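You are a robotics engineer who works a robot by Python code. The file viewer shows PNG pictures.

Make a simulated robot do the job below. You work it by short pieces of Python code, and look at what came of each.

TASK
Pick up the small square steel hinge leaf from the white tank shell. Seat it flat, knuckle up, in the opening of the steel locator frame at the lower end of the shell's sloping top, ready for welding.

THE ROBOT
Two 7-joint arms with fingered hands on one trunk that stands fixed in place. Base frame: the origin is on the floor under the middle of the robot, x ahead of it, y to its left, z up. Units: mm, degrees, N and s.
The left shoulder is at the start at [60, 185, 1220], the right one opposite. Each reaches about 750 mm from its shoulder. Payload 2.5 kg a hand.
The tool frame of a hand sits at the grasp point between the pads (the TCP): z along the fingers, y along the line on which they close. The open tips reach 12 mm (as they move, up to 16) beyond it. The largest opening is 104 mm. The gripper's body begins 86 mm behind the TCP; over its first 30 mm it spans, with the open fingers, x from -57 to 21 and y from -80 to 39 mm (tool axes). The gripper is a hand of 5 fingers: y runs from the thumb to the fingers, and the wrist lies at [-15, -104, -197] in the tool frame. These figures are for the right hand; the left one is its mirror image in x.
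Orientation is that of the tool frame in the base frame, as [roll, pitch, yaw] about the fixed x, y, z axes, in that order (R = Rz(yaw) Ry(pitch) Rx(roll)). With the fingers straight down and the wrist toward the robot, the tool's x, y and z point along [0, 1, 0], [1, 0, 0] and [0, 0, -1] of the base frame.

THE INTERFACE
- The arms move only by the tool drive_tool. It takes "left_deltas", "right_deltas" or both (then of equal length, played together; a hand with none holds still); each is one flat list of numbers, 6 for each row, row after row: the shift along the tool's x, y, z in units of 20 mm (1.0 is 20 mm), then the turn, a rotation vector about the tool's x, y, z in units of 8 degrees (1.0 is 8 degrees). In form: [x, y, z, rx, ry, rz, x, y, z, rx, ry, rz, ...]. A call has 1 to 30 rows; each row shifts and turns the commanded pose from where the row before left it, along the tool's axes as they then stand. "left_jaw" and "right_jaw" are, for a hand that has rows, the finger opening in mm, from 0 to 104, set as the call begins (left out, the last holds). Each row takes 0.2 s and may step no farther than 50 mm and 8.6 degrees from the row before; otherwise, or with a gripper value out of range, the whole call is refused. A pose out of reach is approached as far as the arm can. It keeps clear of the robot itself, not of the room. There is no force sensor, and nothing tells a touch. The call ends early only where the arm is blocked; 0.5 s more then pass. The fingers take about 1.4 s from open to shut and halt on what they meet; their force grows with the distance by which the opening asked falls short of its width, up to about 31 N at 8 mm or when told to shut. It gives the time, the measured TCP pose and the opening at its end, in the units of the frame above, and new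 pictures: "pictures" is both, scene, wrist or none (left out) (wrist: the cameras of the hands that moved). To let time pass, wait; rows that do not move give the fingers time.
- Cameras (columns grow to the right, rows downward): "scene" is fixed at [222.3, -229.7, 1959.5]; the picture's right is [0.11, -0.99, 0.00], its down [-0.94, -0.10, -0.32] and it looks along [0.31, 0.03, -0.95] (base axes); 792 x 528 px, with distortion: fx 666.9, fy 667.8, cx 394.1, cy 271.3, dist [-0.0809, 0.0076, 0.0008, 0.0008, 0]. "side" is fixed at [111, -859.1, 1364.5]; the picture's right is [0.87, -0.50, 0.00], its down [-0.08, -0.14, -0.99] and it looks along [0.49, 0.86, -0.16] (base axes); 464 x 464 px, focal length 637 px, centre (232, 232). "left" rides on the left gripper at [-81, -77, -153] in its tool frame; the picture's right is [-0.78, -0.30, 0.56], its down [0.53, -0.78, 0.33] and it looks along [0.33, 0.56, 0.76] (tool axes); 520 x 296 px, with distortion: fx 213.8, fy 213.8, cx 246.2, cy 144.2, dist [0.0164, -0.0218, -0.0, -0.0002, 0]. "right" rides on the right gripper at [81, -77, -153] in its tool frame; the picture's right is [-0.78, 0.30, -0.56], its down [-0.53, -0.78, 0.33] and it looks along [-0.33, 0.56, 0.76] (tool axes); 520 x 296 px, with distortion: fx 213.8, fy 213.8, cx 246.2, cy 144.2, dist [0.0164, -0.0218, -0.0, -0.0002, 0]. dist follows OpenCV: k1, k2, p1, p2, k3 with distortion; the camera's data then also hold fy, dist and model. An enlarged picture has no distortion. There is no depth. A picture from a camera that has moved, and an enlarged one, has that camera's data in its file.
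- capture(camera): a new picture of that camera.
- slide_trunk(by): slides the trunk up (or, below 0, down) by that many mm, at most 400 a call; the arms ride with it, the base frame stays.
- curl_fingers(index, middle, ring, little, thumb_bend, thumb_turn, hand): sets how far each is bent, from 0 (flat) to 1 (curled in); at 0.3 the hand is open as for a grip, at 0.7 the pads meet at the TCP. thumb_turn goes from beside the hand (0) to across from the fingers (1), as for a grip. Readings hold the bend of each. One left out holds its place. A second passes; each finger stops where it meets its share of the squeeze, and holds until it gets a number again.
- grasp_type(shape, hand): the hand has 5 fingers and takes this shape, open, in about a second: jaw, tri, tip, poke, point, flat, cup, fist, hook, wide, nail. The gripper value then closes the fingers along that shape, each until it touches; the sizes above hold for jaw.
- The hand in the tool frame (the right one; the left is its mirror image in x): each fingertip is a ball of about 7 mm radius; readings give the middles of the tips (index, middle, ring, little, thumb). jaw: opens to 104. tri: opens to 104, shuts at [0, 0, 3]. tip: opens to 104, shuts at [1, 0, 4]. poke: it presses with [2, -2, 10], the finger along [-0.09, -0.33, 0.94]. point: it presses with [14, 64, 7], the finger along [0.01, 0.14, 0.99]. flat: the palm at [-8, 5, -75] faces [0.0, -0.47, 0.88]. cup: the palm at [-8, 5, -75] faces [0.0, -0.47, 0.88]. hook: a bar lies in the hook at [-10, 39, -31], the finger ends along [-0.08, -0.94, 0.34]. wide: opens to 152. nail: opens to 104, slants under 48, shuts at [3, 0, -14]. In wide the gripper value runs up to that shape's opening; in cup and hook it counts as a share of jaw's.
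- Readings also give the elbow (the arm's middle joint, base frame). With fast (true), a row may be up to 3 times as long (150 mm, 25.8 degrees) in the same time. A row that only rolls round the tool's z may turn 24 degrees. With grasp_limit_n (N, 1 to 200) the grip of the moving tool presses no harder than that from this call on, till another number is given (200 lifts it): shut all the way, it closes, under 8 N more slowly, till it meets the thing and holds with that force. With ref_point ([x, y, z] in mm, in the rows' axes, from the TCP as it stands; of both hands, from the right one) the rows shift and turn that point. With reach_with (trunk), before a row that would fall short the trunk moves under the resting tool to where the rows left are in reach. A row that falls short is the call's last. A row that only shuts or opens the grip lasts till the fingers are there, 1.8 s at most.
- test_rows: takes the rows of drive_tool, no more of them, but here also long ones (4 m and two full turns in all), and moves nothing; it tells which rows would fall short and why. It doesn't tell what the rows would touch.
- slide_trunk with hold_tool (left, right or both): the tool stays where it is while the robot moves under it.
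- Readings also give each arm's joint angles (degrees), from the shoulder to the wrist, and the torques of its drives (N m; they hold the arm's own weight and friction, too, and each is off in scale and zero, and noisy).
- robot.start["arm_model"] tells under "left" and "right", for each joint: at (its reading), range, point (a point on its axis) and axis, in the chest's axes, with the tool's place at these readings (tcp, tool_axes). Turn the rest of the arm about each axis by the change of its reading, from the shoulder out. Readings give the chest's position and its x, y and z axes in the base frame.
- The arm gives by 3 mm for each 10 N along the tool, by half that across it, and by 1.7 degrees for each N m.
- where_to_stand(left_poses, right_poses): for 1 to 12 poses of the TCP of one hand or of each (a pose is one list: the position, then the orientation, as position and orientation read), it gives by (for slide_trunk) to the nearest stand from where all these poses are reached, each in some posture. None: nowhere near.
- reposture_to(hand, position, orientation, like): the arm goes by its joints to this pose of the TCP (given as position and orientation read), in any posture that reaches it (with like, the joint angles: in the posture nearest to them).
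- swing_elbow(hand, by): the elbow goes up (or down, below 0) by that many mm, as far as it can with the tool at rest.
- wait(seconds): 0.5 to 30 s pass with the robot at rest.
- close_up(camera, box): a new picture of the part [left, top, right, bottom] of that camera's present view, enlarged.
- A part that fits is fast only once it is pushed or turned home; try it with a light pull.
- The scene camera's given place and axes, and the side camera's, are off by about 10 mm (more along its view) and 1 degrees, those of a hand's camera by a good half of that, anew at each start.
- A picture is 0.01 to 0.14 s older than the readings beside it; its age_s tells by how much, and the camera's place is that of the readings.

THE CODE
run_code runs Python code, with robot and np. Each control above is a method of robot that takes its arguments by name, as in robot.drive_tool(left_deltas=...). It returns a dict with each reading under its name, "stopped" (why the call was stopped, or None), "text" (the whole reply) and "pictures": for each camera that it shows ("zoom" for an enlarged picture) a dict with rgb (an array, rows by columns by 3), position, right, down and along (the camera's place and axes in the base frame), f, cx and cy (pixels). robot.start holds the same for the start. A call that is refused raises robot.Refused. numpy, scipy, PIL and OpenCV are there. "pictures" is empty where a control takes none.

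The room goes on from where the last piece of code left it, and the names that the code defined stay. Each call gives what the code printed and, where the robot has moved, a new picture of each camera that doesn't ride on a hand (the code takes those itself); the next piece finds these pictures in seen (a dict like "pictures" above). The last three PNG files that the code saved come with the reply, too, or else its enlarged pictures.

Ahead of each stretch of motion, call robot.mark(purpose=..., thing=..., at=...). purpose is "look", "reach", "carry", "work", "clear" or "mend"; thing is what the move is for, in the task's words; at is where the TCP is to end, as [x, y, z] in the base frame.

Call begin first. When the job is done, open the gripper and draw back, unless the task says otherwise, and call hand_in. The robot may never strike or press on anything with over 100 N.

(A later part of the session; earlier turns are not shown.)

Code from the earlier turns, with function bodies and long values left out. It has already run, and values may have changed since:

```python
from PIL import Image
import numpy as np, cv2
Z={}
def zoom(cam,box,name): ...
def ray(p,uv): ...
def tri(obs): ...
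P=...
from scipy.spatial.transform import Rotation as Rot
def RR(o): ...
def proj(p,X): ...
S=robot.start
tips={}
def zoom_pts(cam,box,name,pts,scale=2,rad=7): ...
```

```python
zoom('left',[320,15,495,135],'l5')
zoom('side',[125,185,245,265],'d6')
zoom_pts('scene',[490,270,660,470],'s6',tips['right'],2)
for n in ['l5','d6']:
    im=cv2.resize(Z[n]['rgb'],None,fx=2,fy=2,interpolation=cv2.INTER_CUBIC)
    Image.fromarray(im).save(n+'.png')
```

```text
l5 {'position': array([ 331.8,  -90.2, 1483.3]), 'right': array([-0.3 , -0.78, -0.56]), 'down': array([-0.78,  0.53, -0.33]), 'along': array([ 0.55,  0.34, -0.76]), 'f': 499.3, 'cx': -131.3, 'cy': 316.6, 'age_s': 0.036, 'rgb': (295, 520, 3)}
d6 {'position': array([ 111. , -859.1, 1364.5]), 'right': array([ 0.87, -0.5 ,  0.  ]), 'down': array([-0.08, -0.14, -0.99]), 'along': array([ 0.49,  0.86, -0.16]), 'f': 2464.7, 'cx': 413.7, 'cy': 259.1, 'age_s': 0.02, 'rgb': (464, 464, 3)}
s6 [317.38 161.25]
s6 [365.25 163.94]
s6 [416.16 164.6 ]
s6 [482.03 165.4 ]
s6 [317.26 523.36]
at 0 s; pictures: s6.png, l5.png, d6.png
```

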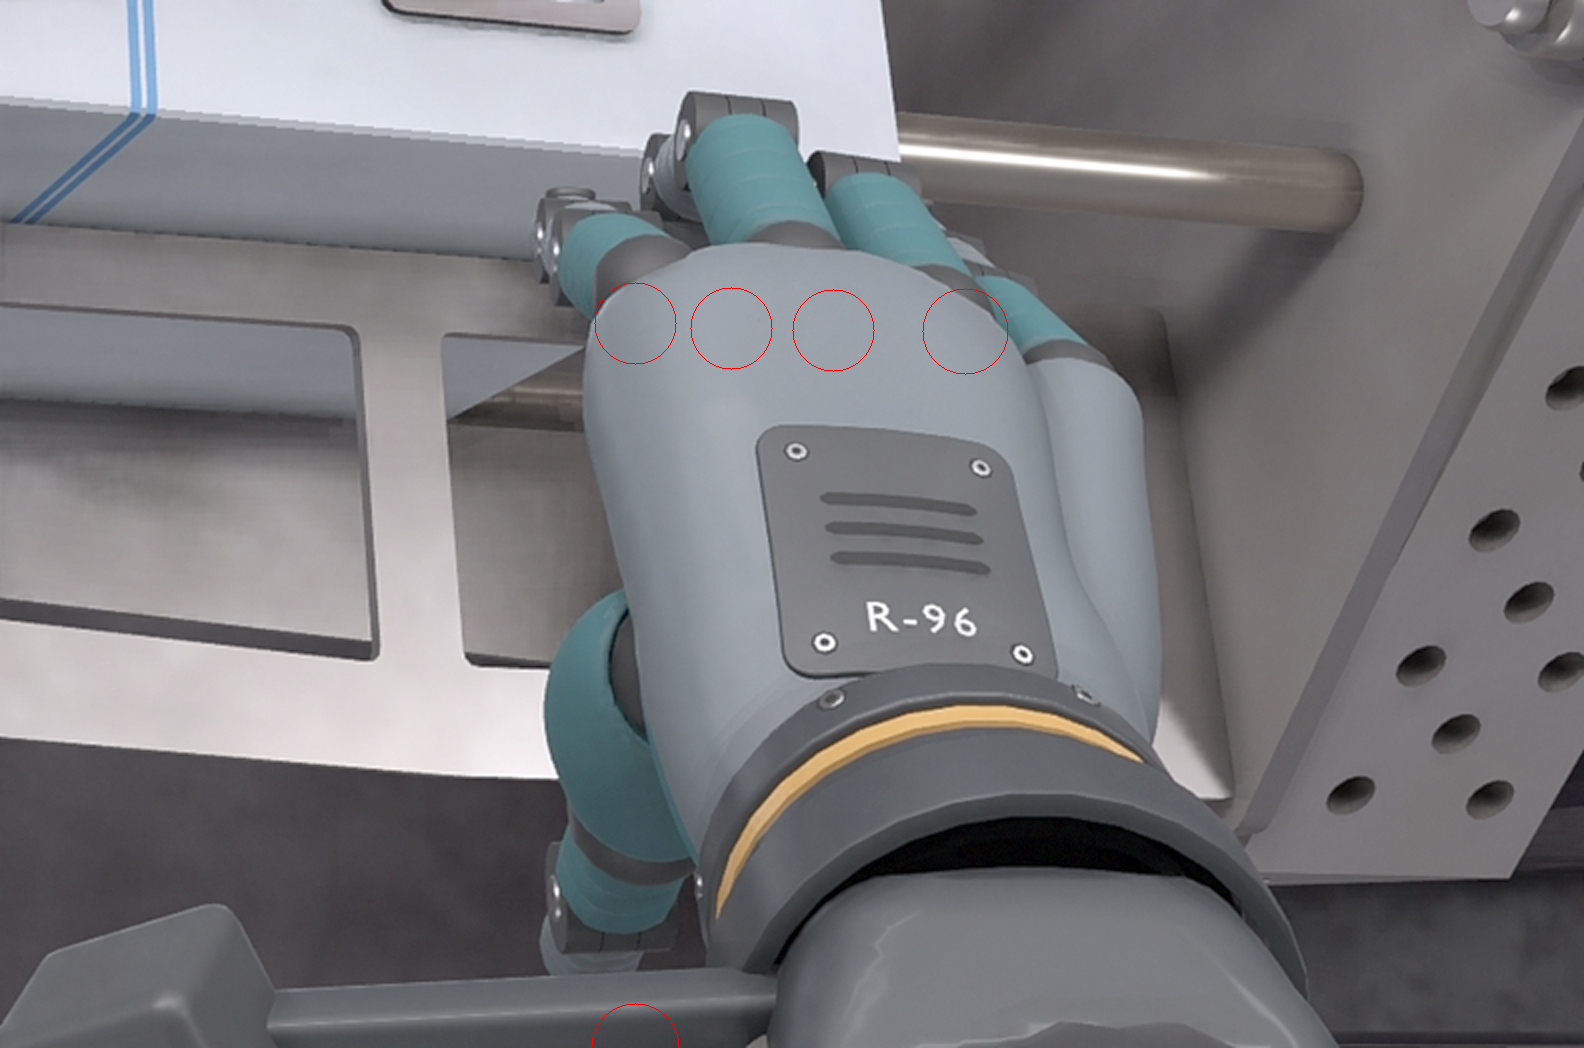

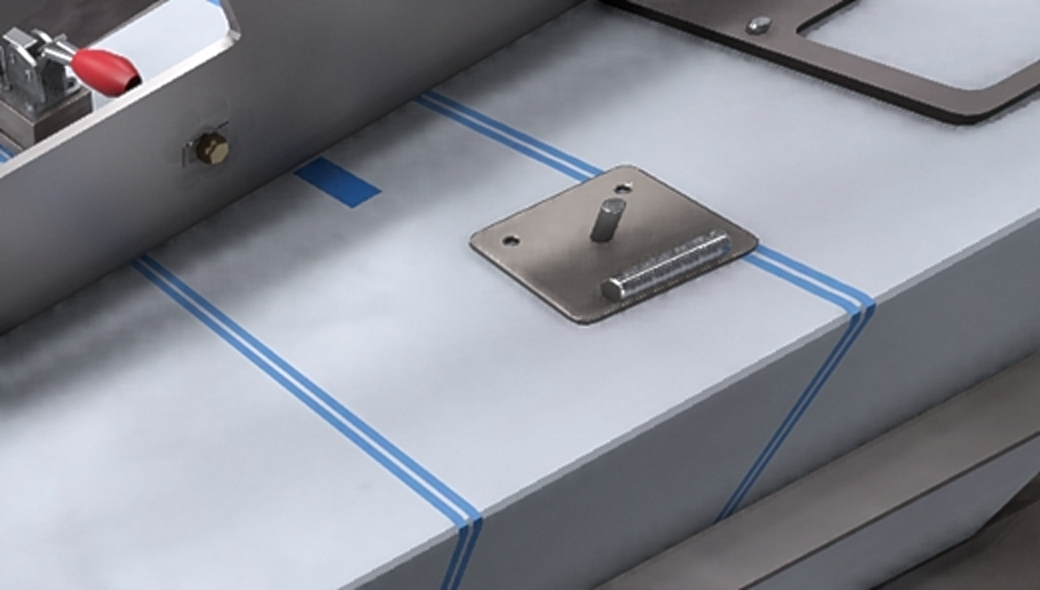

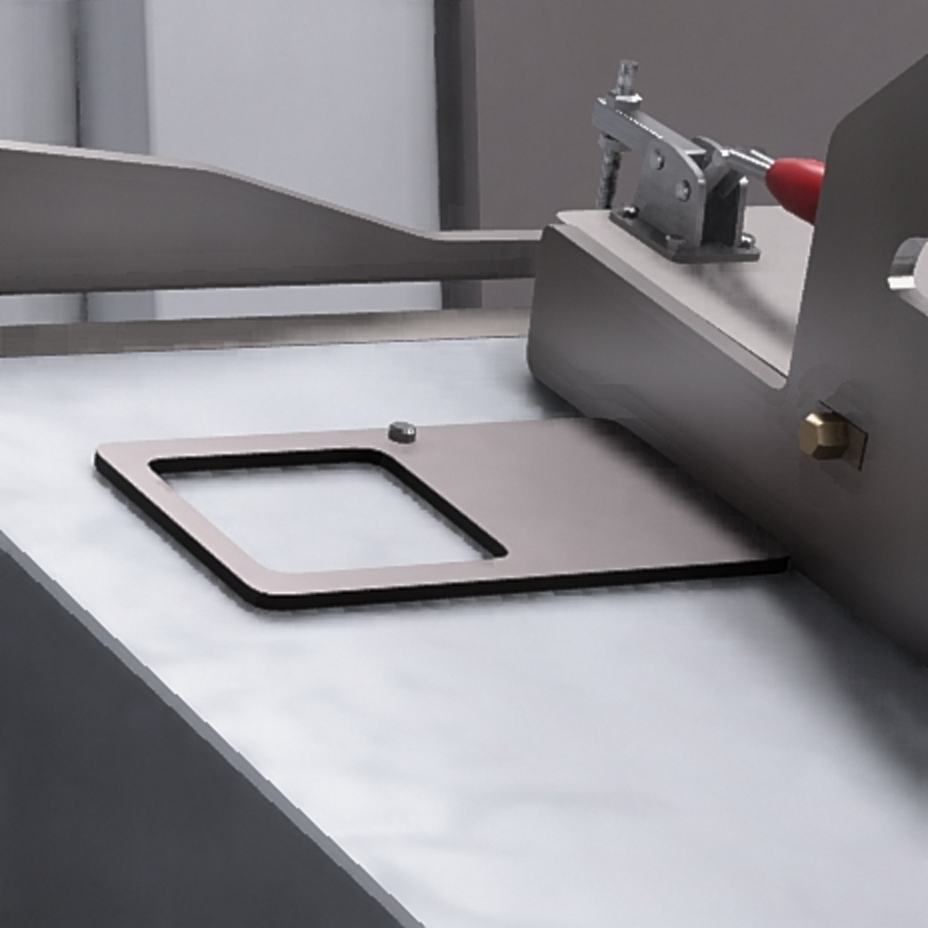

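```python
from scipy.optimize import least_squares
def h2(u,v,s=2): return ((u+.5)/s-.5,(v+.5)/s-.5)
OBS={
'studtop':[('s2',(386,243)),('d2',(262,191)),('r2',(302,134)),('l3',(257,97))],
'holeR':[('s2',(474,212)),('d2',(353,282)),('r2',(341,160)),('l3',(271,73))],
'holeL':[('s2',(255,166)),('r2',(257,78)),('l3',(109,148))],
'bolt':[('s3',(252,103)),('d3',(208,130)),('r3',(224,78)),('l1',(235,89))],
'tapeA':[('s5',h2(554,882)),('d5',h2(108,398)),('r5',h2(383,341)),('l5',h2(469,526))],
'tapeB':[('s5',h2(1128,931)),('d5',h2(412,681)),('r5',h2(656,534)),('l5',h2(864,309))],
'patchL':[('s5',h2(858,331)),('d5',h2(709,459)),('r5',h2(665,241)),('l5',h2(353,208))],
'patchR':[('s5',h2(912,338)),('d5',h2(743,484)),('r5',h2(685,259)),('l5',h2(382,191))],
'brass2':[('s5',h2(731,129)),('d5',h2(717,252)),('r5',h2(660,108)),('l5',h2(217,152))],
'brass3':[('s1',(704,47)),('d1',(436,275)),('r3',(367,65))],
'brass1':[('s4',(579,79)),('d6',h2(813,437)),('l2',(242,7))],
'boltU':[('d6',h2(402,427)),('l2',(171,159))],
'tapeAw':[('s5',h2(557,155)),('d5',h2(640,315)),('r5',h2(572,87)),('l5',h2(140,260))],
}
FIX=[('d4',h2(146,393),tips['right'][4]),('d4',h2(727,410),tips['right'][0]),('d4',h2(805,386),tips['right'][2]),('d4',h2(835,273),tips['right'][3]),
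('d4',h2(186,691),tips['left'][4]),('d4',h2(550,685),tips['left'][0]),
('r4',h2(762,183,3),tips['right'][0]),('r4',h2(820,232,3),tips['right'][1]),('r4',h2(886,258,3),tips['right'][2]),('r4',h2(585,795,3),tips['right'][4]),
('l4',h2(745,145,3),tips['left'][0]),('l4',h2(686,190,3),tips['left'][1]),('l4',h2(615,221,3),tips['left'][2]),('l4',h2(918,775,3),tips['left'][4]),
('s6',h2(588,940),tips['right'][4])]
CI={'s':0,'d':1,'r':2,'l':3}
def corr(p,c):
    # c: shift (camera axes), rotvec deg (camera axes)
    A=np.array([p['right'],p['down'],p['along']]).T
    q=dict(p);q['position']=np.array(p['position'])+A@c[:3]
    B=A@Rot.from_rotvec(np.radians(c[3:])).as_matrix()
    q['right'],q['down'],q['along']=B.T
    return q
def fitBA():
    names=list(OBS)
    X0=np.array([tri(OBS[n])[0] for n in names])
    def res(x,verbose=False):
        C=x[:24].reshape(4,6);X=x[24:].reshape(-1,3);r=[]
        for n,Xi in zip(names,X):
            for im,uv in OBS[n]:
                p=corr(Z[im],C[CI[im[0]]]);dz=(Xi-p['position'])@p['along']
                e=(proj(p,Xi)-uv)*dz/p['f']
                if verbose and np.linalg.norm(e)>0.5: print(n,im,e)
                r+=list(e/0.35)
        for im,uv,Xi in FIX:
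            p=corr(Z[im],C[CI[im[0]]]);dz=(Xi-p['position'])@p['along']
            e=(proj(p,Xi)-uv)*dz/p['f']
            if verbose: print('fix',im,e)
            r+=list(e/(1.3 if im[0]!='s' else 3))
        for i in range(4):
            s=1 if i<2 else .55
            r+=list(C[i,:3]/(np.array([7,7,12])*s))+list(C[i,3:]/(0.7*s))
        return np.array(r)
    o=least_squares(res,np.r_[np.zeros(24),X0.ravel()],loss='soft_l1',f_scale=2)
    res(o.x,True)
    cov=np.linalg.inv(o.jac.T@o.jac);sd=np.sqrt(np.diag(cov))
    return o.x[:24].reshape(4,6),dict(zip(names,o.x[24:].reshape(-1,3))),sd[24:].reshape(-1,3)
C,W,sd=fitBA()
print(C)
for (k,v),s in zip(W.items(),sd): print(k,v,s)
```

```text
brass3 s1 [-0.44  0.79]
brass3 d1 [ 0.55 -0.14]
fix d4 [0.09 0.03]
fix d4 [-0.3   0.41]
fix d4 [ 0.46 -0.03]
fix d4 [-0.28  0.48]
fix d4 [-0.64 -0.87]
fix d4 [ 0.6  -0.16]
fix r4 [1.19 1.92]
fix r4 [ 0.53 -0.33]
fix r4 [0.42 0.63]
fix r4 [ 0.05 -3.32]
fix l4 [0.43 0.48]
fix l4 [0.49 0.55]
fix l4 [0.14 0.73]
fix l4 [-1.23 -0.15]
fix s6 [-1.17  2.18]
[[ 3.95  2.13 -6.84 -0.83  0.51  0.89]
 [ 3.71 -1.14 -2.54 -0.16 -0.37  0.37]
 [-0.5   0.11 -6.96  0.45 -0.18 -0.23]
 [ 7.14 -0.91  6.34 -0.15 -0.08  0.21]]
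studtop [ 526.11 -268.67 1132.56] [1.32 0.92 1.67]
holeR [ 538.83 -282.79 1115.23] [1.41 0.99 1.8 ]
holeL [ 539.78 -248.05 1124.59] [1.43 0.93 1.86]
bolt [ 573.73 -352.73 1098.42] [1.62 1.19 2.04]
tapeA [ 454.68 -175.89 1147.99] [1.07 0.84 1.42]
tapeB [ 464.86 -290.91 1115.53] [1.25 0.95 1.69]
patchL [ 586.69 -225.43 1125.91] [1.5  0.96 1.78]
patchR [ 587.91 -236.59 1122.54] [1.52 0.97 1.81]
brass2 [ 610.41 -196.05 1166.95] [1.49 0.92 1.66]
brass3 [ 629.32 -413.28 1104.38] [1.87 1.44 2.22]
brass1 [ 594.     -5.61 1220.77] [1.47 1.15 1.44]
boltU [ 537.18   67.87 1218.5 ] [1.39 1.5  1.45]
tapeAw [ 612.81 -160.1  1142.32] [1.56 0.98 1.74]
at 0 s; pictures: none, as the robot has not moved
```

```python
def un(v): v=np.array(v,float);return v/np.linalg.norm(v)
for a,b in [('brass1','brass3'),('brass1','brass2'),('tapeA','tapeB'),('boltU','bolt'),('patchL','patchR'),('holeL','holeR'),('tapeAw','tapeA')]:
    d=W[a]-W[b];print(a,b,np.linalg.norm(d),un(d)*100,np.degrees(np.arcsin(un(d)[2])),np.degrees(np.arctan2(d[1],d[0])))
ev=un(W['brass1']-W['brass3']+W['boltU']-W['bolt'])
eu0=un(W['tapeAw']-W['tapeA']);print(eu0@ev)
# plane from top points
pts=np.array([W['patchL'],W['patchR'],W['tapeAw']])
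n=un(np.cross(eu0,ev));print('n',n*100)
for k in W: print(k,round((W[k]-W['patchL'])@n,2))
```

```text
brass1 brass3 425.42874983909167 [-8.3  95.83 27.36] 15.877854520252471 94.95141917156859
brass1 brass2 198.57914935744515 [-8.26 95.9  27.11] 15.727871331928343 94.9257003221154
tapeA tapeB 119.94105749619492 [-8.49 95.89 27.07] 15.70408275674488 95.06061532655988
boltU bolt 438.9348798029097 [-8.33 95.82 27.36] 15.876190843450024 94.96699288000471
patchL patchR 11.727404429208525 [-10.39  95.2   28.8 ] 16.737625655929968 96.23015763992765
holeL holeR 35.98882857206223 [ 2.63 96.52 26.02] 15.080110400844289 88.43900780109368
tapeAw tapeA 159.02465712557887 [99.44  9.93 -3.57] -2.043323926771881 5.704190242456225
0.0027417513026891
n [  6.13 -26.91  96.12]
studtop 14.31
holeR 2.23
holeL 1.94
bolt 7.04
tapeA -0.21
tapeB 0.16
patchL 0.0
patchR -0.17
brass2 32.99
brass3 32.47
brass1 32.48
boltU 7.03
tapeAw -0.21
at 0 s; pictures: none, as the robot has not moved
```

```python
eu=un(np.cross(ev,n))
O=W['studtop']-((W['studtop']-W['patchL'])@n+0.1)*n   # on the shell under stud
F=np.array([eu,ev,n]).T
def toS(X): return (np.array(X)-O)@F
def toW(s): return O+F@np.array(s,float)
print(O,F.T)
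def cam(nm): return corr(Z[nm],C[CI[nm[0]]])
def onplane(nm,uv,h):
    o,d=ray(cam(nm),uv);t=(h-(o-O)@n)/(d@n);return toS(o+t*d)
def rect(nm,h,u0,u1,v0,v1,s=10):
    # image: up = +u, left = +v
    p=cam(nm)
    uu,vv=np.meshgrid(np.arange(u1,u0,-1/s),np.arange(v1,v0,-1/s),indexing='ij')
    X=O+uu[...,None]*eu+vv[...,None]*ev+h*n-p['position']
    z=X@p['along'];mx=(X@p['right'])/z*p['f']+p['cx'];my=(X@p['down'])/z*p['f']+p['cy']
    im=cv2.remap(p['rgb'],mx.astype(np.float32),my.astype(np.float32),cv2.INTER_CUBIC)
    im=im.copy()
    for u in range(int(np.ceil(u0/10))*10,int(u1)+1,10):
        y=int(round((u1-u)*s));cv2.line(im,(0,y),(12,y),(255,0,0),1);cv2.putText(im,str(u),(14,y+4),0,.4,(255,0,0),1)
    for v in range(int(np.ceil(v0/10))*10,int(v1)+1,10):
        x=int(round((v1-v)*s));cv2.line(im,(x,0),(x,12),(255,0,0),1);cv2.putText(im,str(v),(x-10,24),0,.4,(255,0,0),1)
    return im
for k in W: print(k,toS(W[k]))
a=np.vstack([np.hstack([rect('s2',2.2,-35,35,-35,35),rect('d2',2.2,-35,35,-35,35)]),np.hstack([rect('r2',2.2,-35,35,-35,35),rect('l3',2.2,-35,35,-35,35)])])
Image.fromarray(a).save('a.png')
b=np.vstack([np.hstack([rect('s3',4.2,-40,50,-160,-70,8),rect('d3',4.2,-40,50,-160,-70,8)]),np.hstack([rect('r3',4.2,-40,50,-160,-70,8),rect('l1',4.2,-40,50,-160,-70,8)])])
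Image.fromarray(b).save('b.png')
```

```text
[ 525.23 -264.79 1118.71] [[ 0.99  0.1  -0.04]
 [-0.08  0.96  0.27]
 [ 0.06 -0.27  0.96]]
studtop [-0.    0.   14.41]
holeR [ 11.92 -19.33   2.33]
holeL [15.88 16.44  2.04]
bolt [ 40.48 -93.85   7.14]
tapeA [-62.64  99.06  -0.11]
tapeB [-62.45 -20.88   0.26]
patchL [64.68 34.58  0.1 ]
patchR [64.93 22.85 -0.07]
brass2 [89.62 71.98 33.09]
brass3 [  89.7  -154.87   32.57]
brass1 [ 89.75 270.56  32.58]
boltU [ 40.43 345.08   7.13]
tapeAw [96.38 99.5  -0.11]
at 0 s; pictures: a.png, b.png
```

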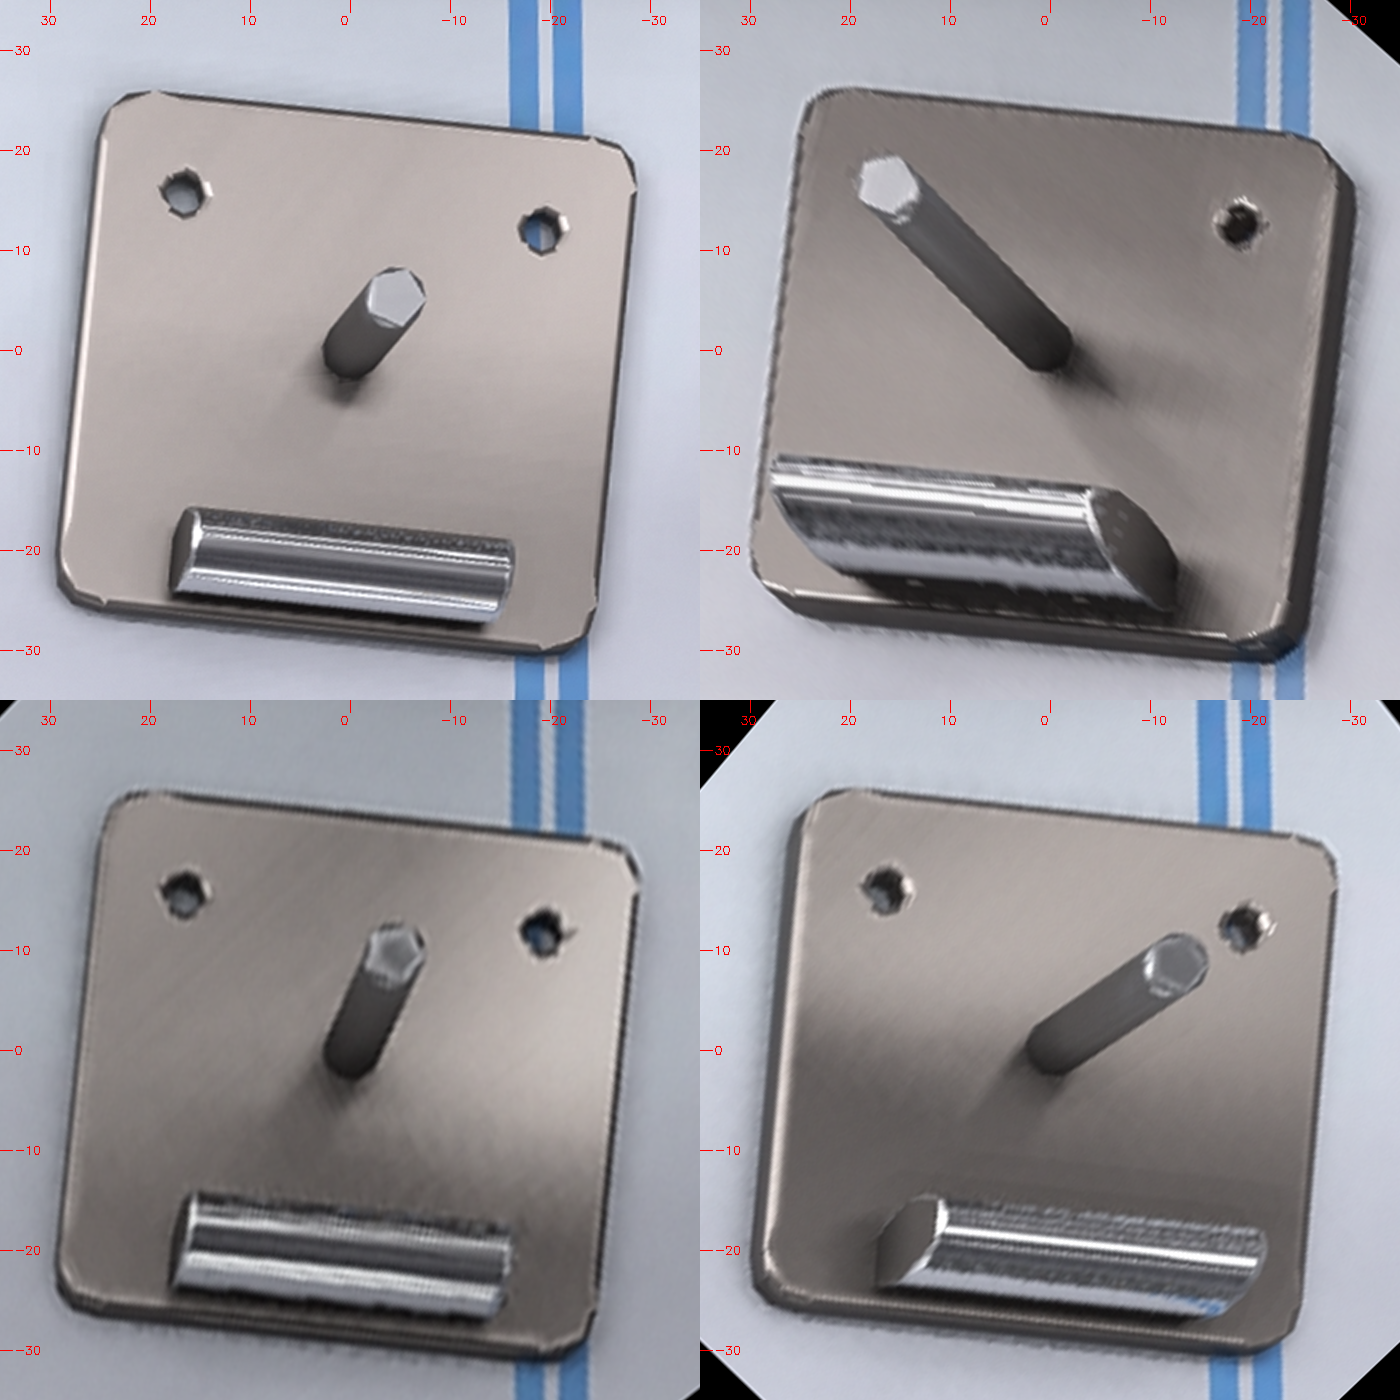

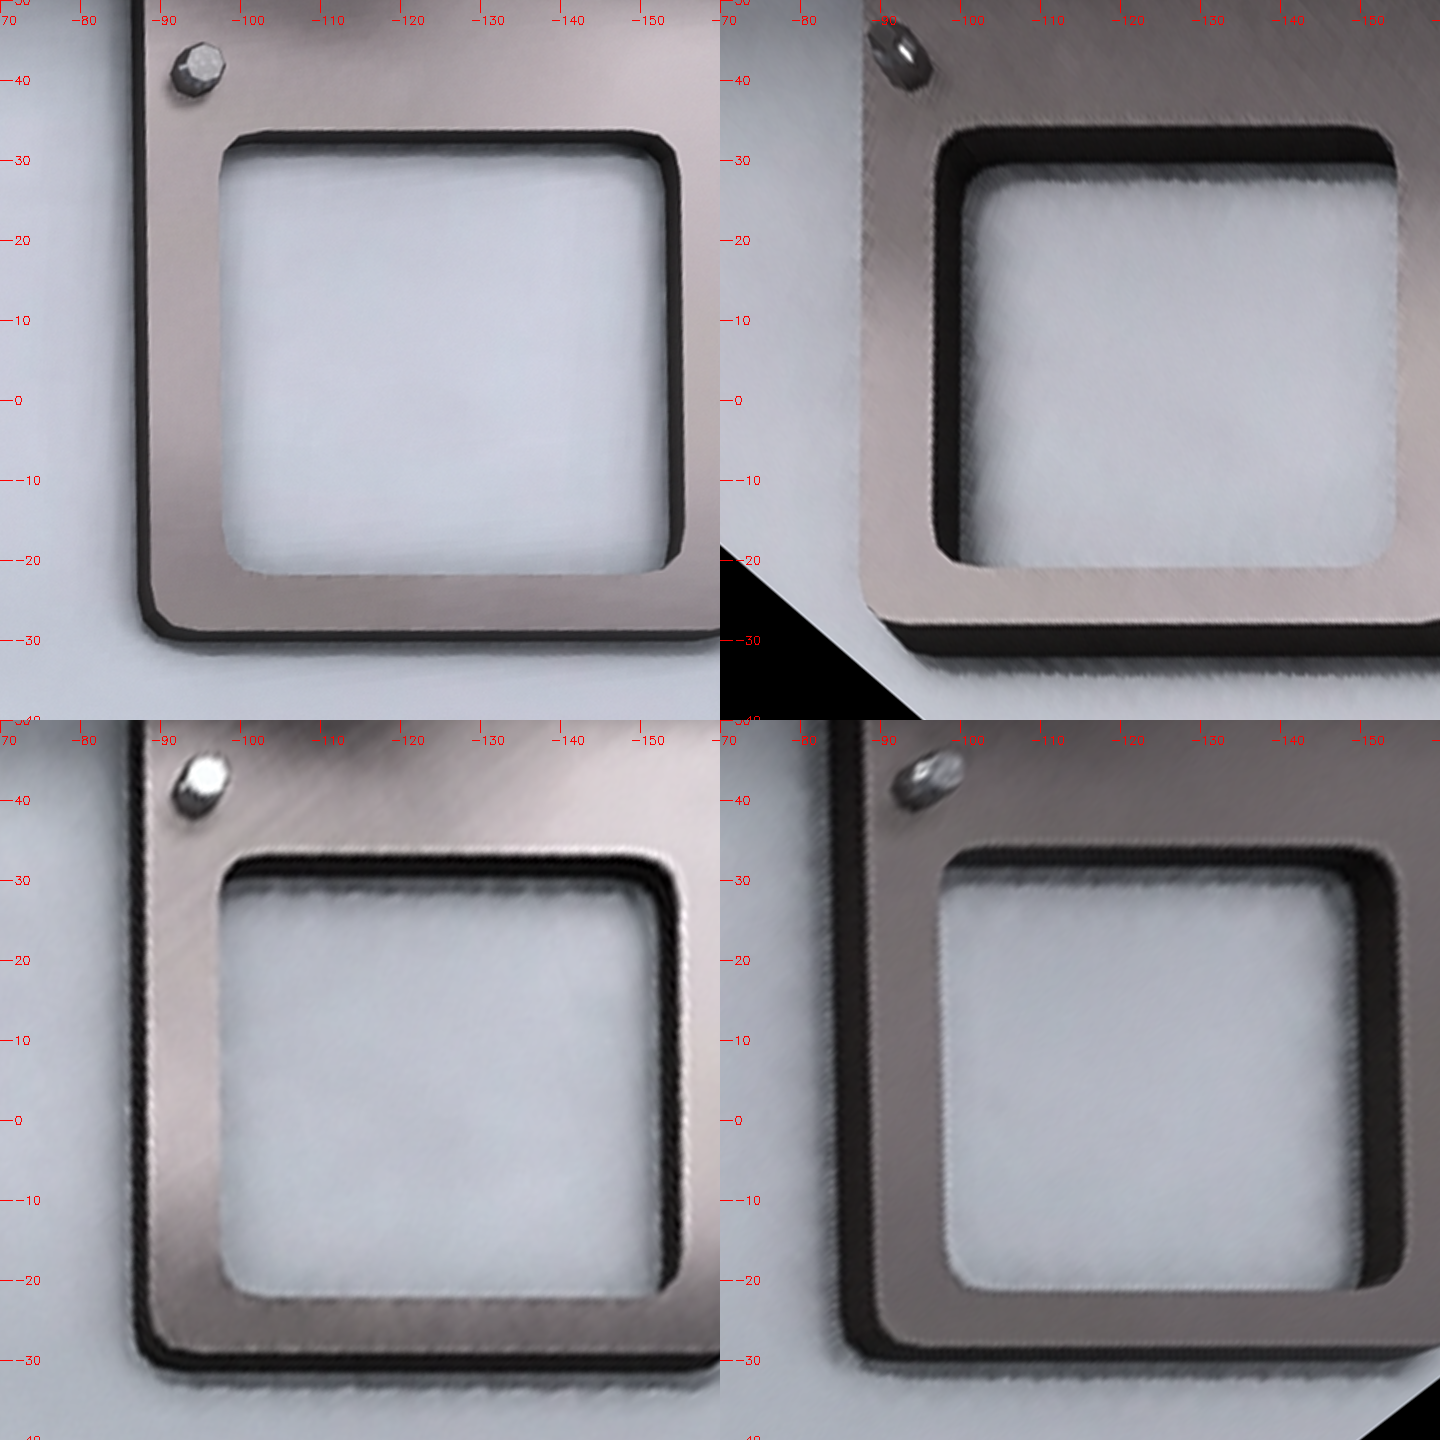

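```python
def toolR(yaw,tx=0,ty=0):
    a=np.radians(yaw)
    y=np.cos(a)*eu+np.sin(a)*ev;z=-n;x=np.cross(y,z)
    return np.array([x,y,z]).T@Rot.from_rotvec(np.radians([tx,ty,0])).as_matrix()
def rows_for(p0,R0,poses):
    out=[]
    for p,R in poses:
        out+=list(R0.T@(p-p0)/20)+list(np.degrees(Rot.from_matrix(R0.T@R).as_rotvec())/8)
        p0,R0=p,R
    return [float(x) for x in out]
def eul(R): return list(Rot.from_matrix(R).as_euler('xyz',degrees=True))
p0=np.array(S['right_position']);R0=RR(S['right_orientation'])
for yaw in [-45,-60,-75,-90]:
    Rg=toolR(yaw);Rp=toolR(yaw+5.8)
    poses=[(toW([0,0,50]),Rg),(toW([0,0,15]),Rg),(toW([0,0,45]),Rg),(toW([8,-126,45]),Rp),(toW([8,-126,15]),Rp),(toW([8,-126,90]),Rp)]
    r=robot.test_rows(right_deltas=rows_for(p0,R0,poses))
    print(yaw,r['text'])
```

```text
-45 every row is in reach
right fingertips at the last pose, as now bent (base frame): [[599.0, -432.0, 1158.0], [590.0, -446.0, 1154.0], [581.0, -461.0, 1154.0], [572.0, -477.0, 1170.0], [499.0, -376.0, 1181.0]]
-60 every row is in reach
right fingertips at the last pose, as now bent (base frame): [[590.0, -444.0, 1155.0], [577.0, -456.0, 1152.0], [565.0, -468.0, 1154.0], [553.0, -481.0, 1170.0], [509.0, -364.0, 1184.0]]
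-75 every row is in reach
right fingertips at the last pose, as now bent (base frame): [[578.0, -454.0, 1154.0], [563.0, -462.0, 1151.0], [548.0, -470.0, 1154.0], [535.0, -480.0, 1172.0], [522.0, -356.0, 1185.0]]
-90 right hand would fall short: row 1, 3, 6 (row 1: joint 1, 2, 6 at its end (1 is at the shoulder); short by 6.0 mm and 2.0 degrees; another posture of the arm reaches the last pose; with reach_with the robot looks for a place from which the rows are in reach)
right fingertips at the last pose, as now bent (base frame): [[564.0, -460.0, 1153.0], [548.0, -464.0, 1152.0], [531.0, -468.0, 1156.0], [517.0, -475.0, 1174.0], [537.0, -351.0, 1186.0]]
at 0 s; pictures: scene, side
```

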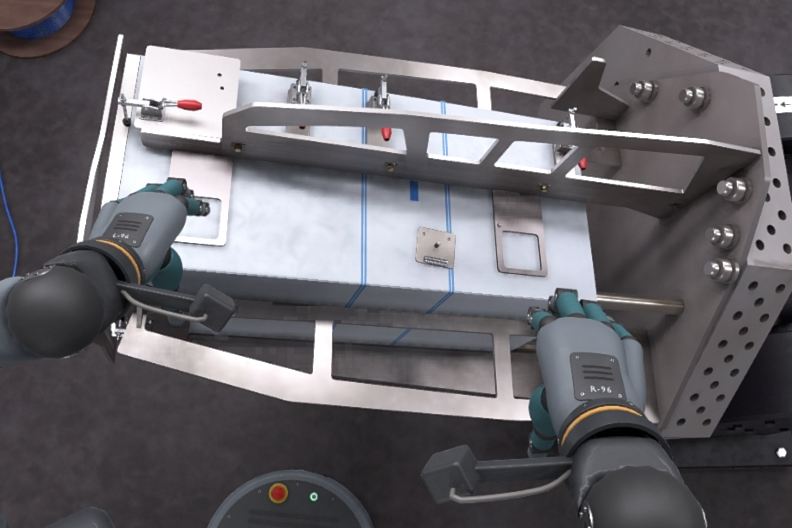

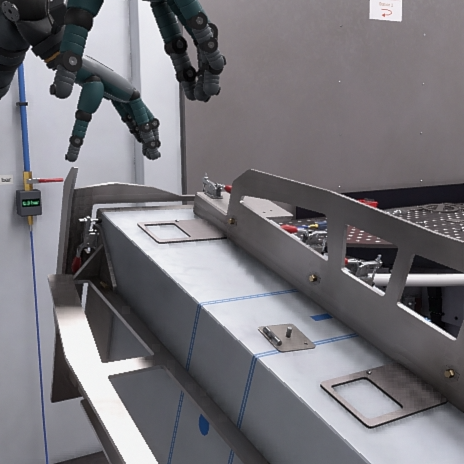

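```python
def onu(nm,uv,u):
    o,d=ray(cam(nm),uv);t=(u-(o-O)@eu)/(d@eu);return toS(o+t*d)
Z['s0']=S['pictures']['scene'];Z['d0']=S['pictures']['side']
print('wall top',[onu('s0',uv,97) for uv in [(300,109),(450,125),(600,141)]])
YAW=-65
Rg=toolR(YAW)
def smooth(N):
    t=np.arange(1,N+1)/N;return (1-np.cos(np.pi*t))/2
def slerp(Ra,Rb,s): return Ra@Rot.from_rotvec(s*Rot.from_matrix(Ra.T@Rb).as_rotvec()).as_matrix()
def bez(P,s):
    P=[np.array(p,float) for p in P]
    while len(P)>1: P=[(1-s)*a+s*b for a,b in zip(P[:-1],P[1:])]
    return P[0]
cmd={'p':p0.copy(),'R':R0.copy()}
LOG=[]
def show(r):
    R=RR(r['right_orientation']);p=np.array(r['right_position'])
    print('stopped',r['stopped'],'t',r['clock'],'TCP S',toS(p),'cmd S',toS(cmd['p']),'rot err',np.degrees(Rot.from_matrix(cmd['R'].T@R).as_rotvec()),'open',r['right_opening'])
    print('tips tool',r['right_fingertips']);print('tips S',np.array([toS(p+R@np.array(q)) for q in r['right_fingertips']]))
    print('joints',r['right_joint angles'],'torq',r['right_joint torques'],'bend',r['right_bend'],'elbow',r['right_elbow'],'chest',r.get('chest position'))
def go(poses,**kw):
    rows=rows_for(cmd['p'],cmd['R'],poses)
    r=robot.drive_tool(right_deltas=rows,**kw)
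    cmd['p'],cmd['R']=poses[-1][0].copy(),poses[-1][1].copy()
    LOG.append(r);show(r);return r
pre=toW([0,0,45])
N=14
poses=[(bez([p0,toW([-40,-10,150]),pre],s),slerp(R0,Rg,s)) for s in smooth(N)]
rows=np.array(rows_for(p0,R0,poses)).reshape(-1,6)
print(np.linalg.norm(rows[:,:3],axis=1).max()*20,np.linalg.norm(rows[:,3:],axis=1).max()*8)
t=robot.test_rows(right_deltas=list(map(float,rows.ravel())));print(t['text'])
if 'every row is in reach' in t['text'] and np.linalg.norm(rows[:,3:],axis=1).max()*8<8.6:
    robot.mark(purpose='reach',thing='hinge leaf',at=[float(x) for x in toW([0,0,16])])
    r=robot.grasp_type(shape='tip',hand='right');show(r)
    r=go(poses,right_jaw=20,pictures='wrist')
    Z['rA']=r['pictures']['right'];Image.fromarray(Z['rA']['rgb']).resize((1040,592),Image.LANCZOS).save('rA.png')
```

```text
wall top [array([ 97.  , 207.44, 131.54]), array([ 97.  ,  29.95, 145.37]), array([  97.  , -163.79,  163.44])]
39.48765896320348 6.836369728534167
every row is in reach
right fingertips at the last pose, as now bent (base frame): [[560.0, -319.0, 1145.0], [546.0, -328.0, 1143.0], [531.0, -338.0, 1145.0], [519.0, -349.0, 1163.0], [497.0, -226.0, 1177.0]]
stopped None t 0.9 TCP S [-233.47   11.46  279.51] cmd S [-233.05   11.64  279.58] rot err [ 0.1  0.  -0. ] open 103.4
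tips tool [[0.1, 58.0, 2.6], [-8.8, -4.9, -42.5], [-25.2, -8.3, -50.1], [-36.7, -8.6, -55.7], [0.3, -59.0, 2.4]]
tips S [[-175.69    5.8   280.5 ]
 [-240.7    15.    322.44]
 [-245.99    1.64  333.92]
 [-247.63   -7.83  342.36]
 [-292.02   16.22  273.55]]
joints [15.2, 133.5, 26.0, 75.0, 129.2, -97.3, 6.1] torq [2.24, 5.56, 3.31, -2.08, -0.13, 0.71, 0.02] bend [0.31, 0.9, 0.92, 0.92, 0.3, 0.97] elbow [26.2, -374.8, 1412.2] chest [2.5, -1.8, 1219.3]
stopped None t 4.7 TCP S [-1.89  1.92 47.44] cmd S [-0. -0. 45.] rot err [-0.1  -0.01 -0.28] open 18.5
tips tool [[-0.3, 17.3, 3.6], [-8.1, -4.4, -46.5], [-25.4, -6.4, -55.1], [-36.7, -8.5, -61.5], [-0.3, -17.6, 3.1]]
tips S [[  5.23 -13.86  43.87]
 [-11.11   2.51  93.93]
 [-27.61  -3.05 102.53]
 [-38.73  -5.97 108.93]
 [ -9.67  17.7   44.31]]
joints [-44.7, 143.2, 47.6, 74.1, 104.7, -83.2, 86.2] torq [9.36, 2.14, 4.0, -2.21, -0.5, 0.05, 0.02] bend [0.62, 0.93, 0.95, 0.96, 0.63, 1.0] elbow [228.4, -334.7, 1370.3] chest [4.7, -2.0, 1220.1]
at 5 s; pictures: scene, side, rA.png
```

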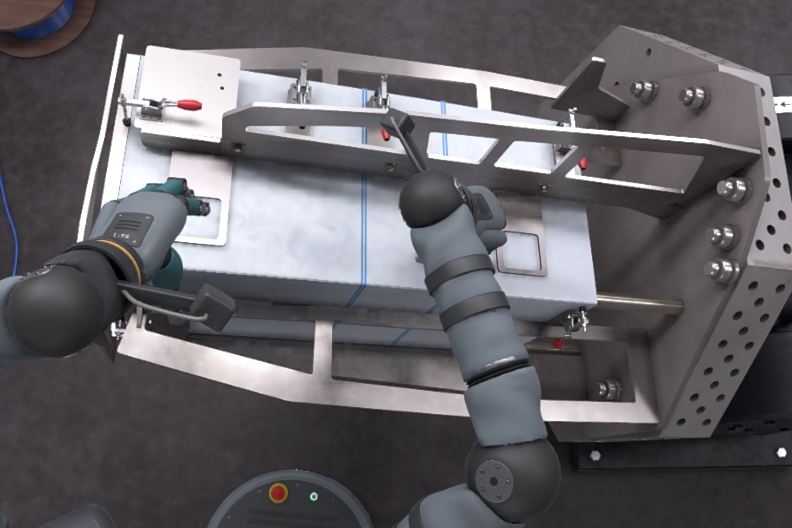

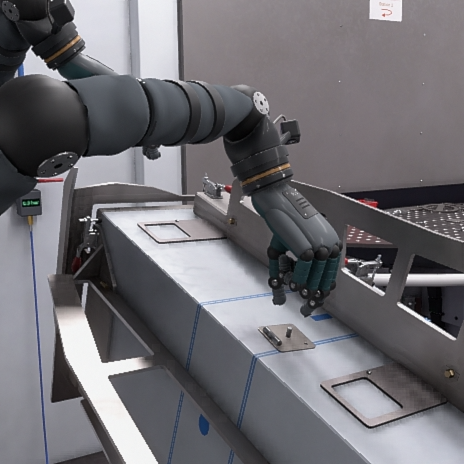

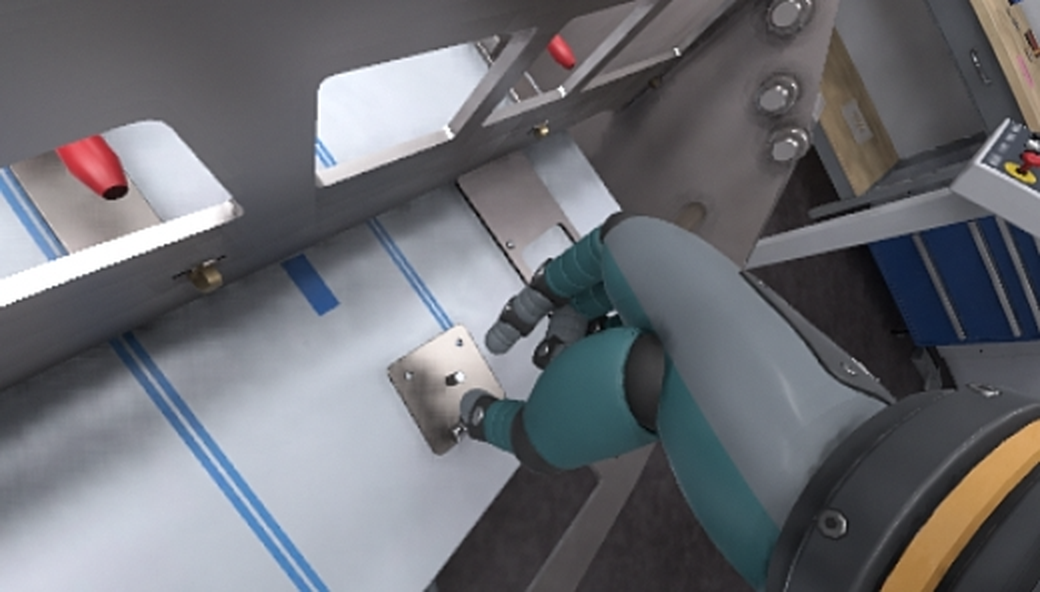

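```python
def tipsW(r):
    R=RR(r['right_orientation']);p=np.array(r['right_position'])
    return [p+R@np.array(q) for q in r['right_fingertips']]
def zoom_c(camn,box,name,pts=(),rads=None,scale=2,gam=.7):
    r=robot.close_up(camera=camn,box=box)
    Z[name]=r['pictures']['zoom'];p=cam(name)
    im=cv2.resize(p['rgb'],None,fx=scale,fy=scale,interpolation=cv2.INTER_CUBIC)
    im=(255*(im/255.)**gam).astype(np.uint8)
    for i,X in enumerate(pts):
        u=proj(p,X);dz=(X-p['position'])@p['along'];rad=rads[i] if rads else 7
        print(name,i,(u+.5)*scale-.5,'px/mm',round(p['f']/dz*scale,2))
        cv2.circle(im,tuple(np.round((u+.5)*scale-.5).astype(int)),int(round(rad*p['f']/dz*scale)),(255,0,0),1)
    Image.fromarray(im).save(name+'.png')
rA=r
T=tipsW(rA)
pts=[T[0],T[4],W['studtop'],W['holeR'],W['holeL']];rads=[7,7,3,2,2]
zoom_c('side',[250,275,335,360],'d7',pts,rads)
zoom_c('right',[185,150,290,232],'r7',pts,rads,3)
zoom_c('left',[385,10,480,85],'l7',pts,rads,3)
```

```text
d7 0 [615.46 396.78] px/mm 9.52
d7 1 [325.56 268.64] px/mm 9.33
d7 2 [437.08 579.38] px/mm 9.29
d7 3 [609.13 751.27] px/mm 9.33
d7 4 [432.17 579.23] px/mm 8.98
r7 0 [917.94 224.3 ] px/mm 11.35
r7 1 [794.67 592.  ] px/mm 12.59
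r7 2 [683.77 426.78] px/mm 10.64
r7 3 [681.64 241.42] px/mm 9.71
r7 4 [403.7  419.58] px/mm 10.75
l7 0 [899.74 240.6 ] px/mm 8.25
l7 1 [767.64 426.06] px/mm 8.46
l7 2 [748.09 524.45] px/mm 7.68
l7 3 [772.46 486.04] px/mm 7.32
l7 4 [506.03 609.83] px/mm 7.2
at 5 s; pictures: d7.png, r7.png, l7.png
```

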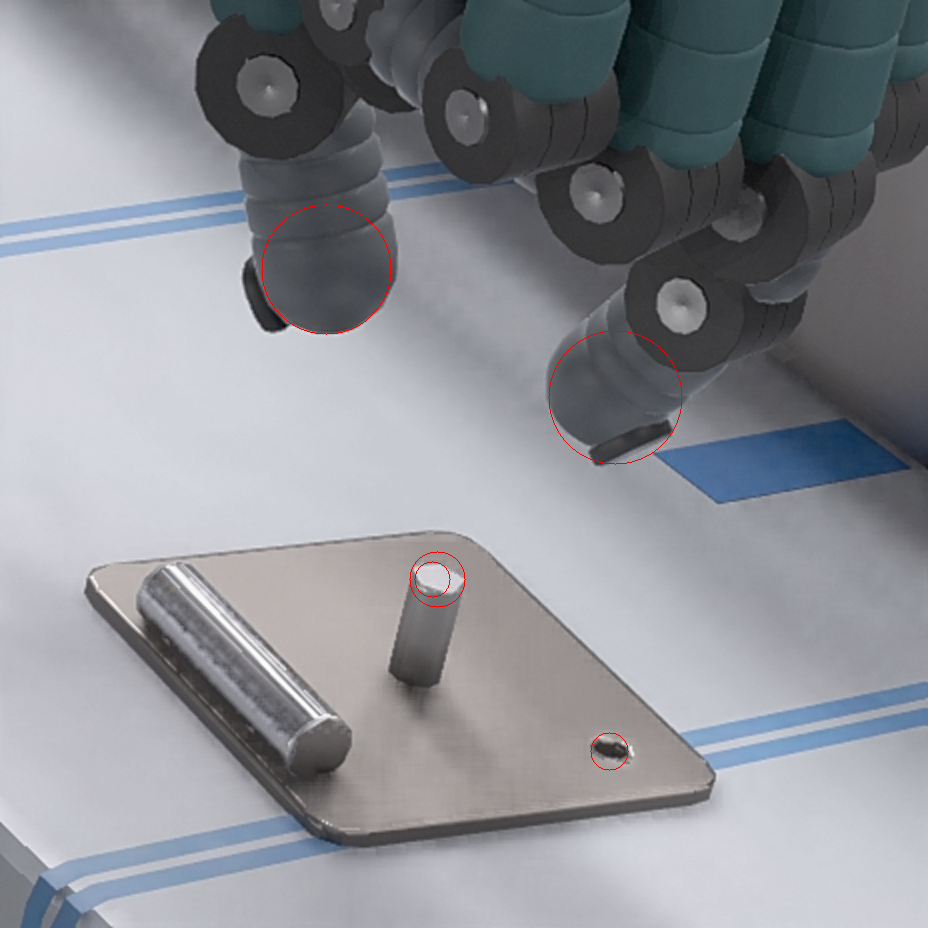

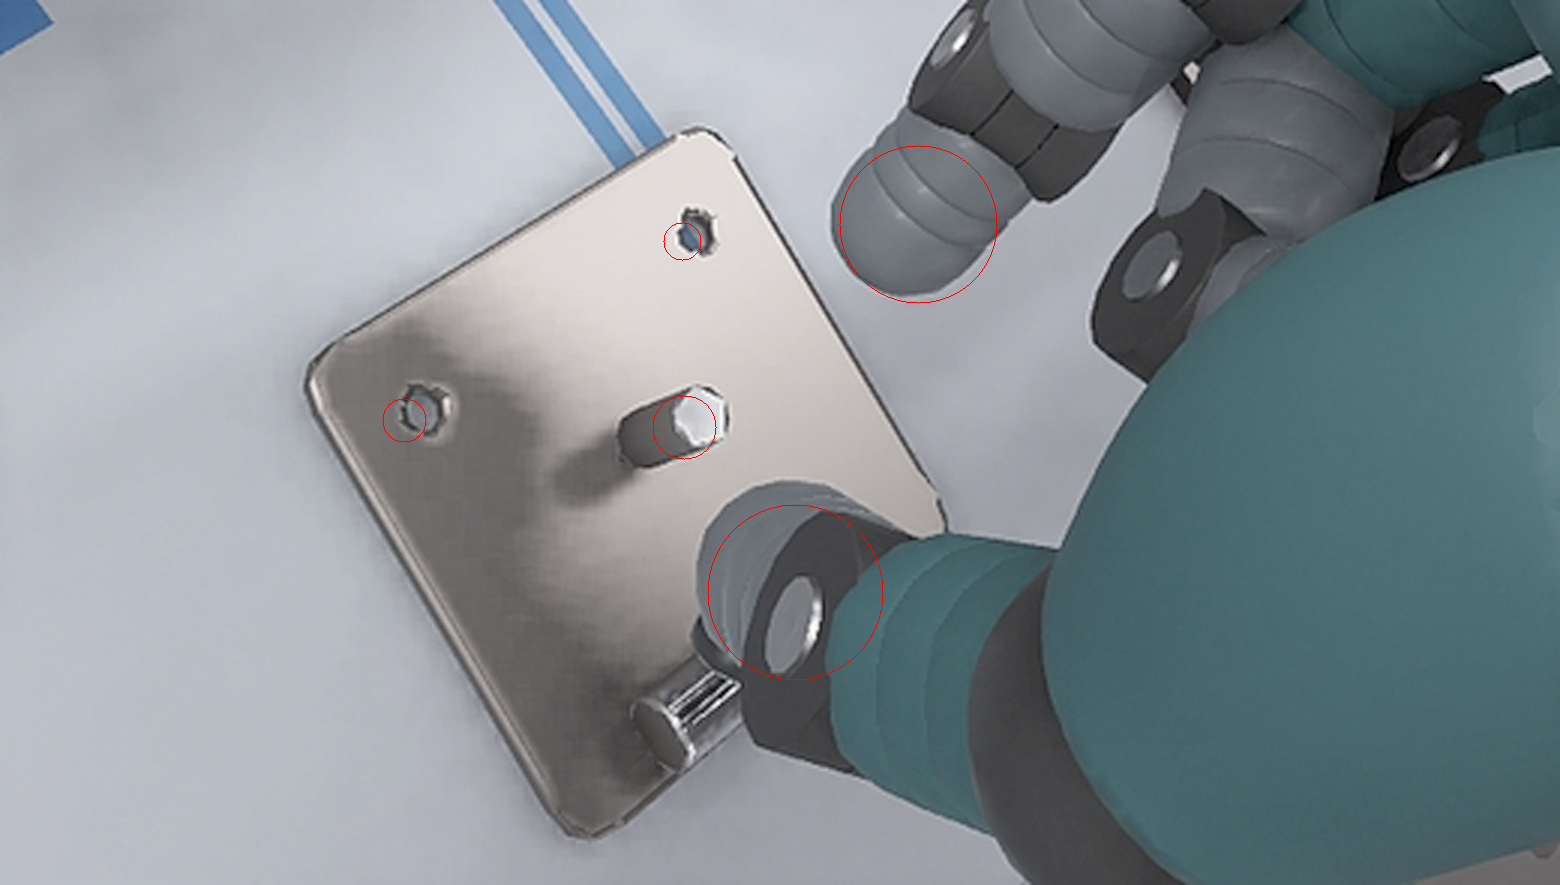

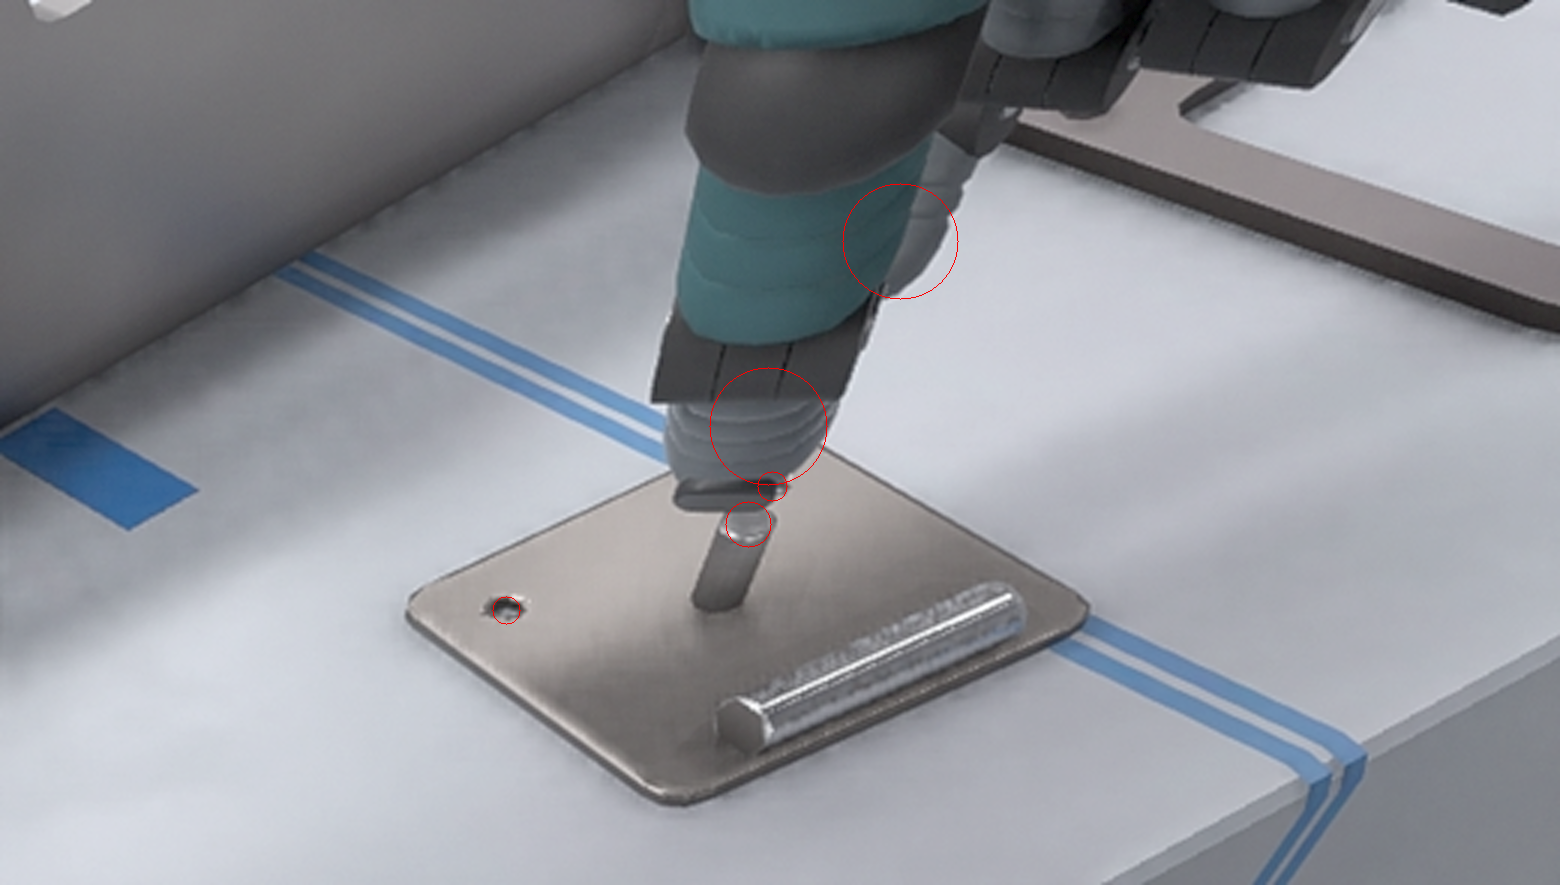

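```python
zoom_c('right',[40,110,200,200],'r8',[W[k] for k in ['patchL','patchR','brass2','tapeAw']],[1,1,3,1],3)
zoom_c('right',[220,50,320,145],'r9',[W[k] for k in ['bolt','brass3']],[2,3],3)
```

```text
r8 0 [1151.04  481.6 ] px/mm 10.22
r8 1 [1249.49  421.05] px/mm 9.85
r8 2 [614.31 336.67] px/mm 13.64
r8 3 [167.45 578.49] px/mm 13.04
r9 0 [638.3  677.08] px/mm 7.09
r9 1 [784.62 173.09] px/mm 6.68
at 5 s; pictures: r8.png, r9.png
```

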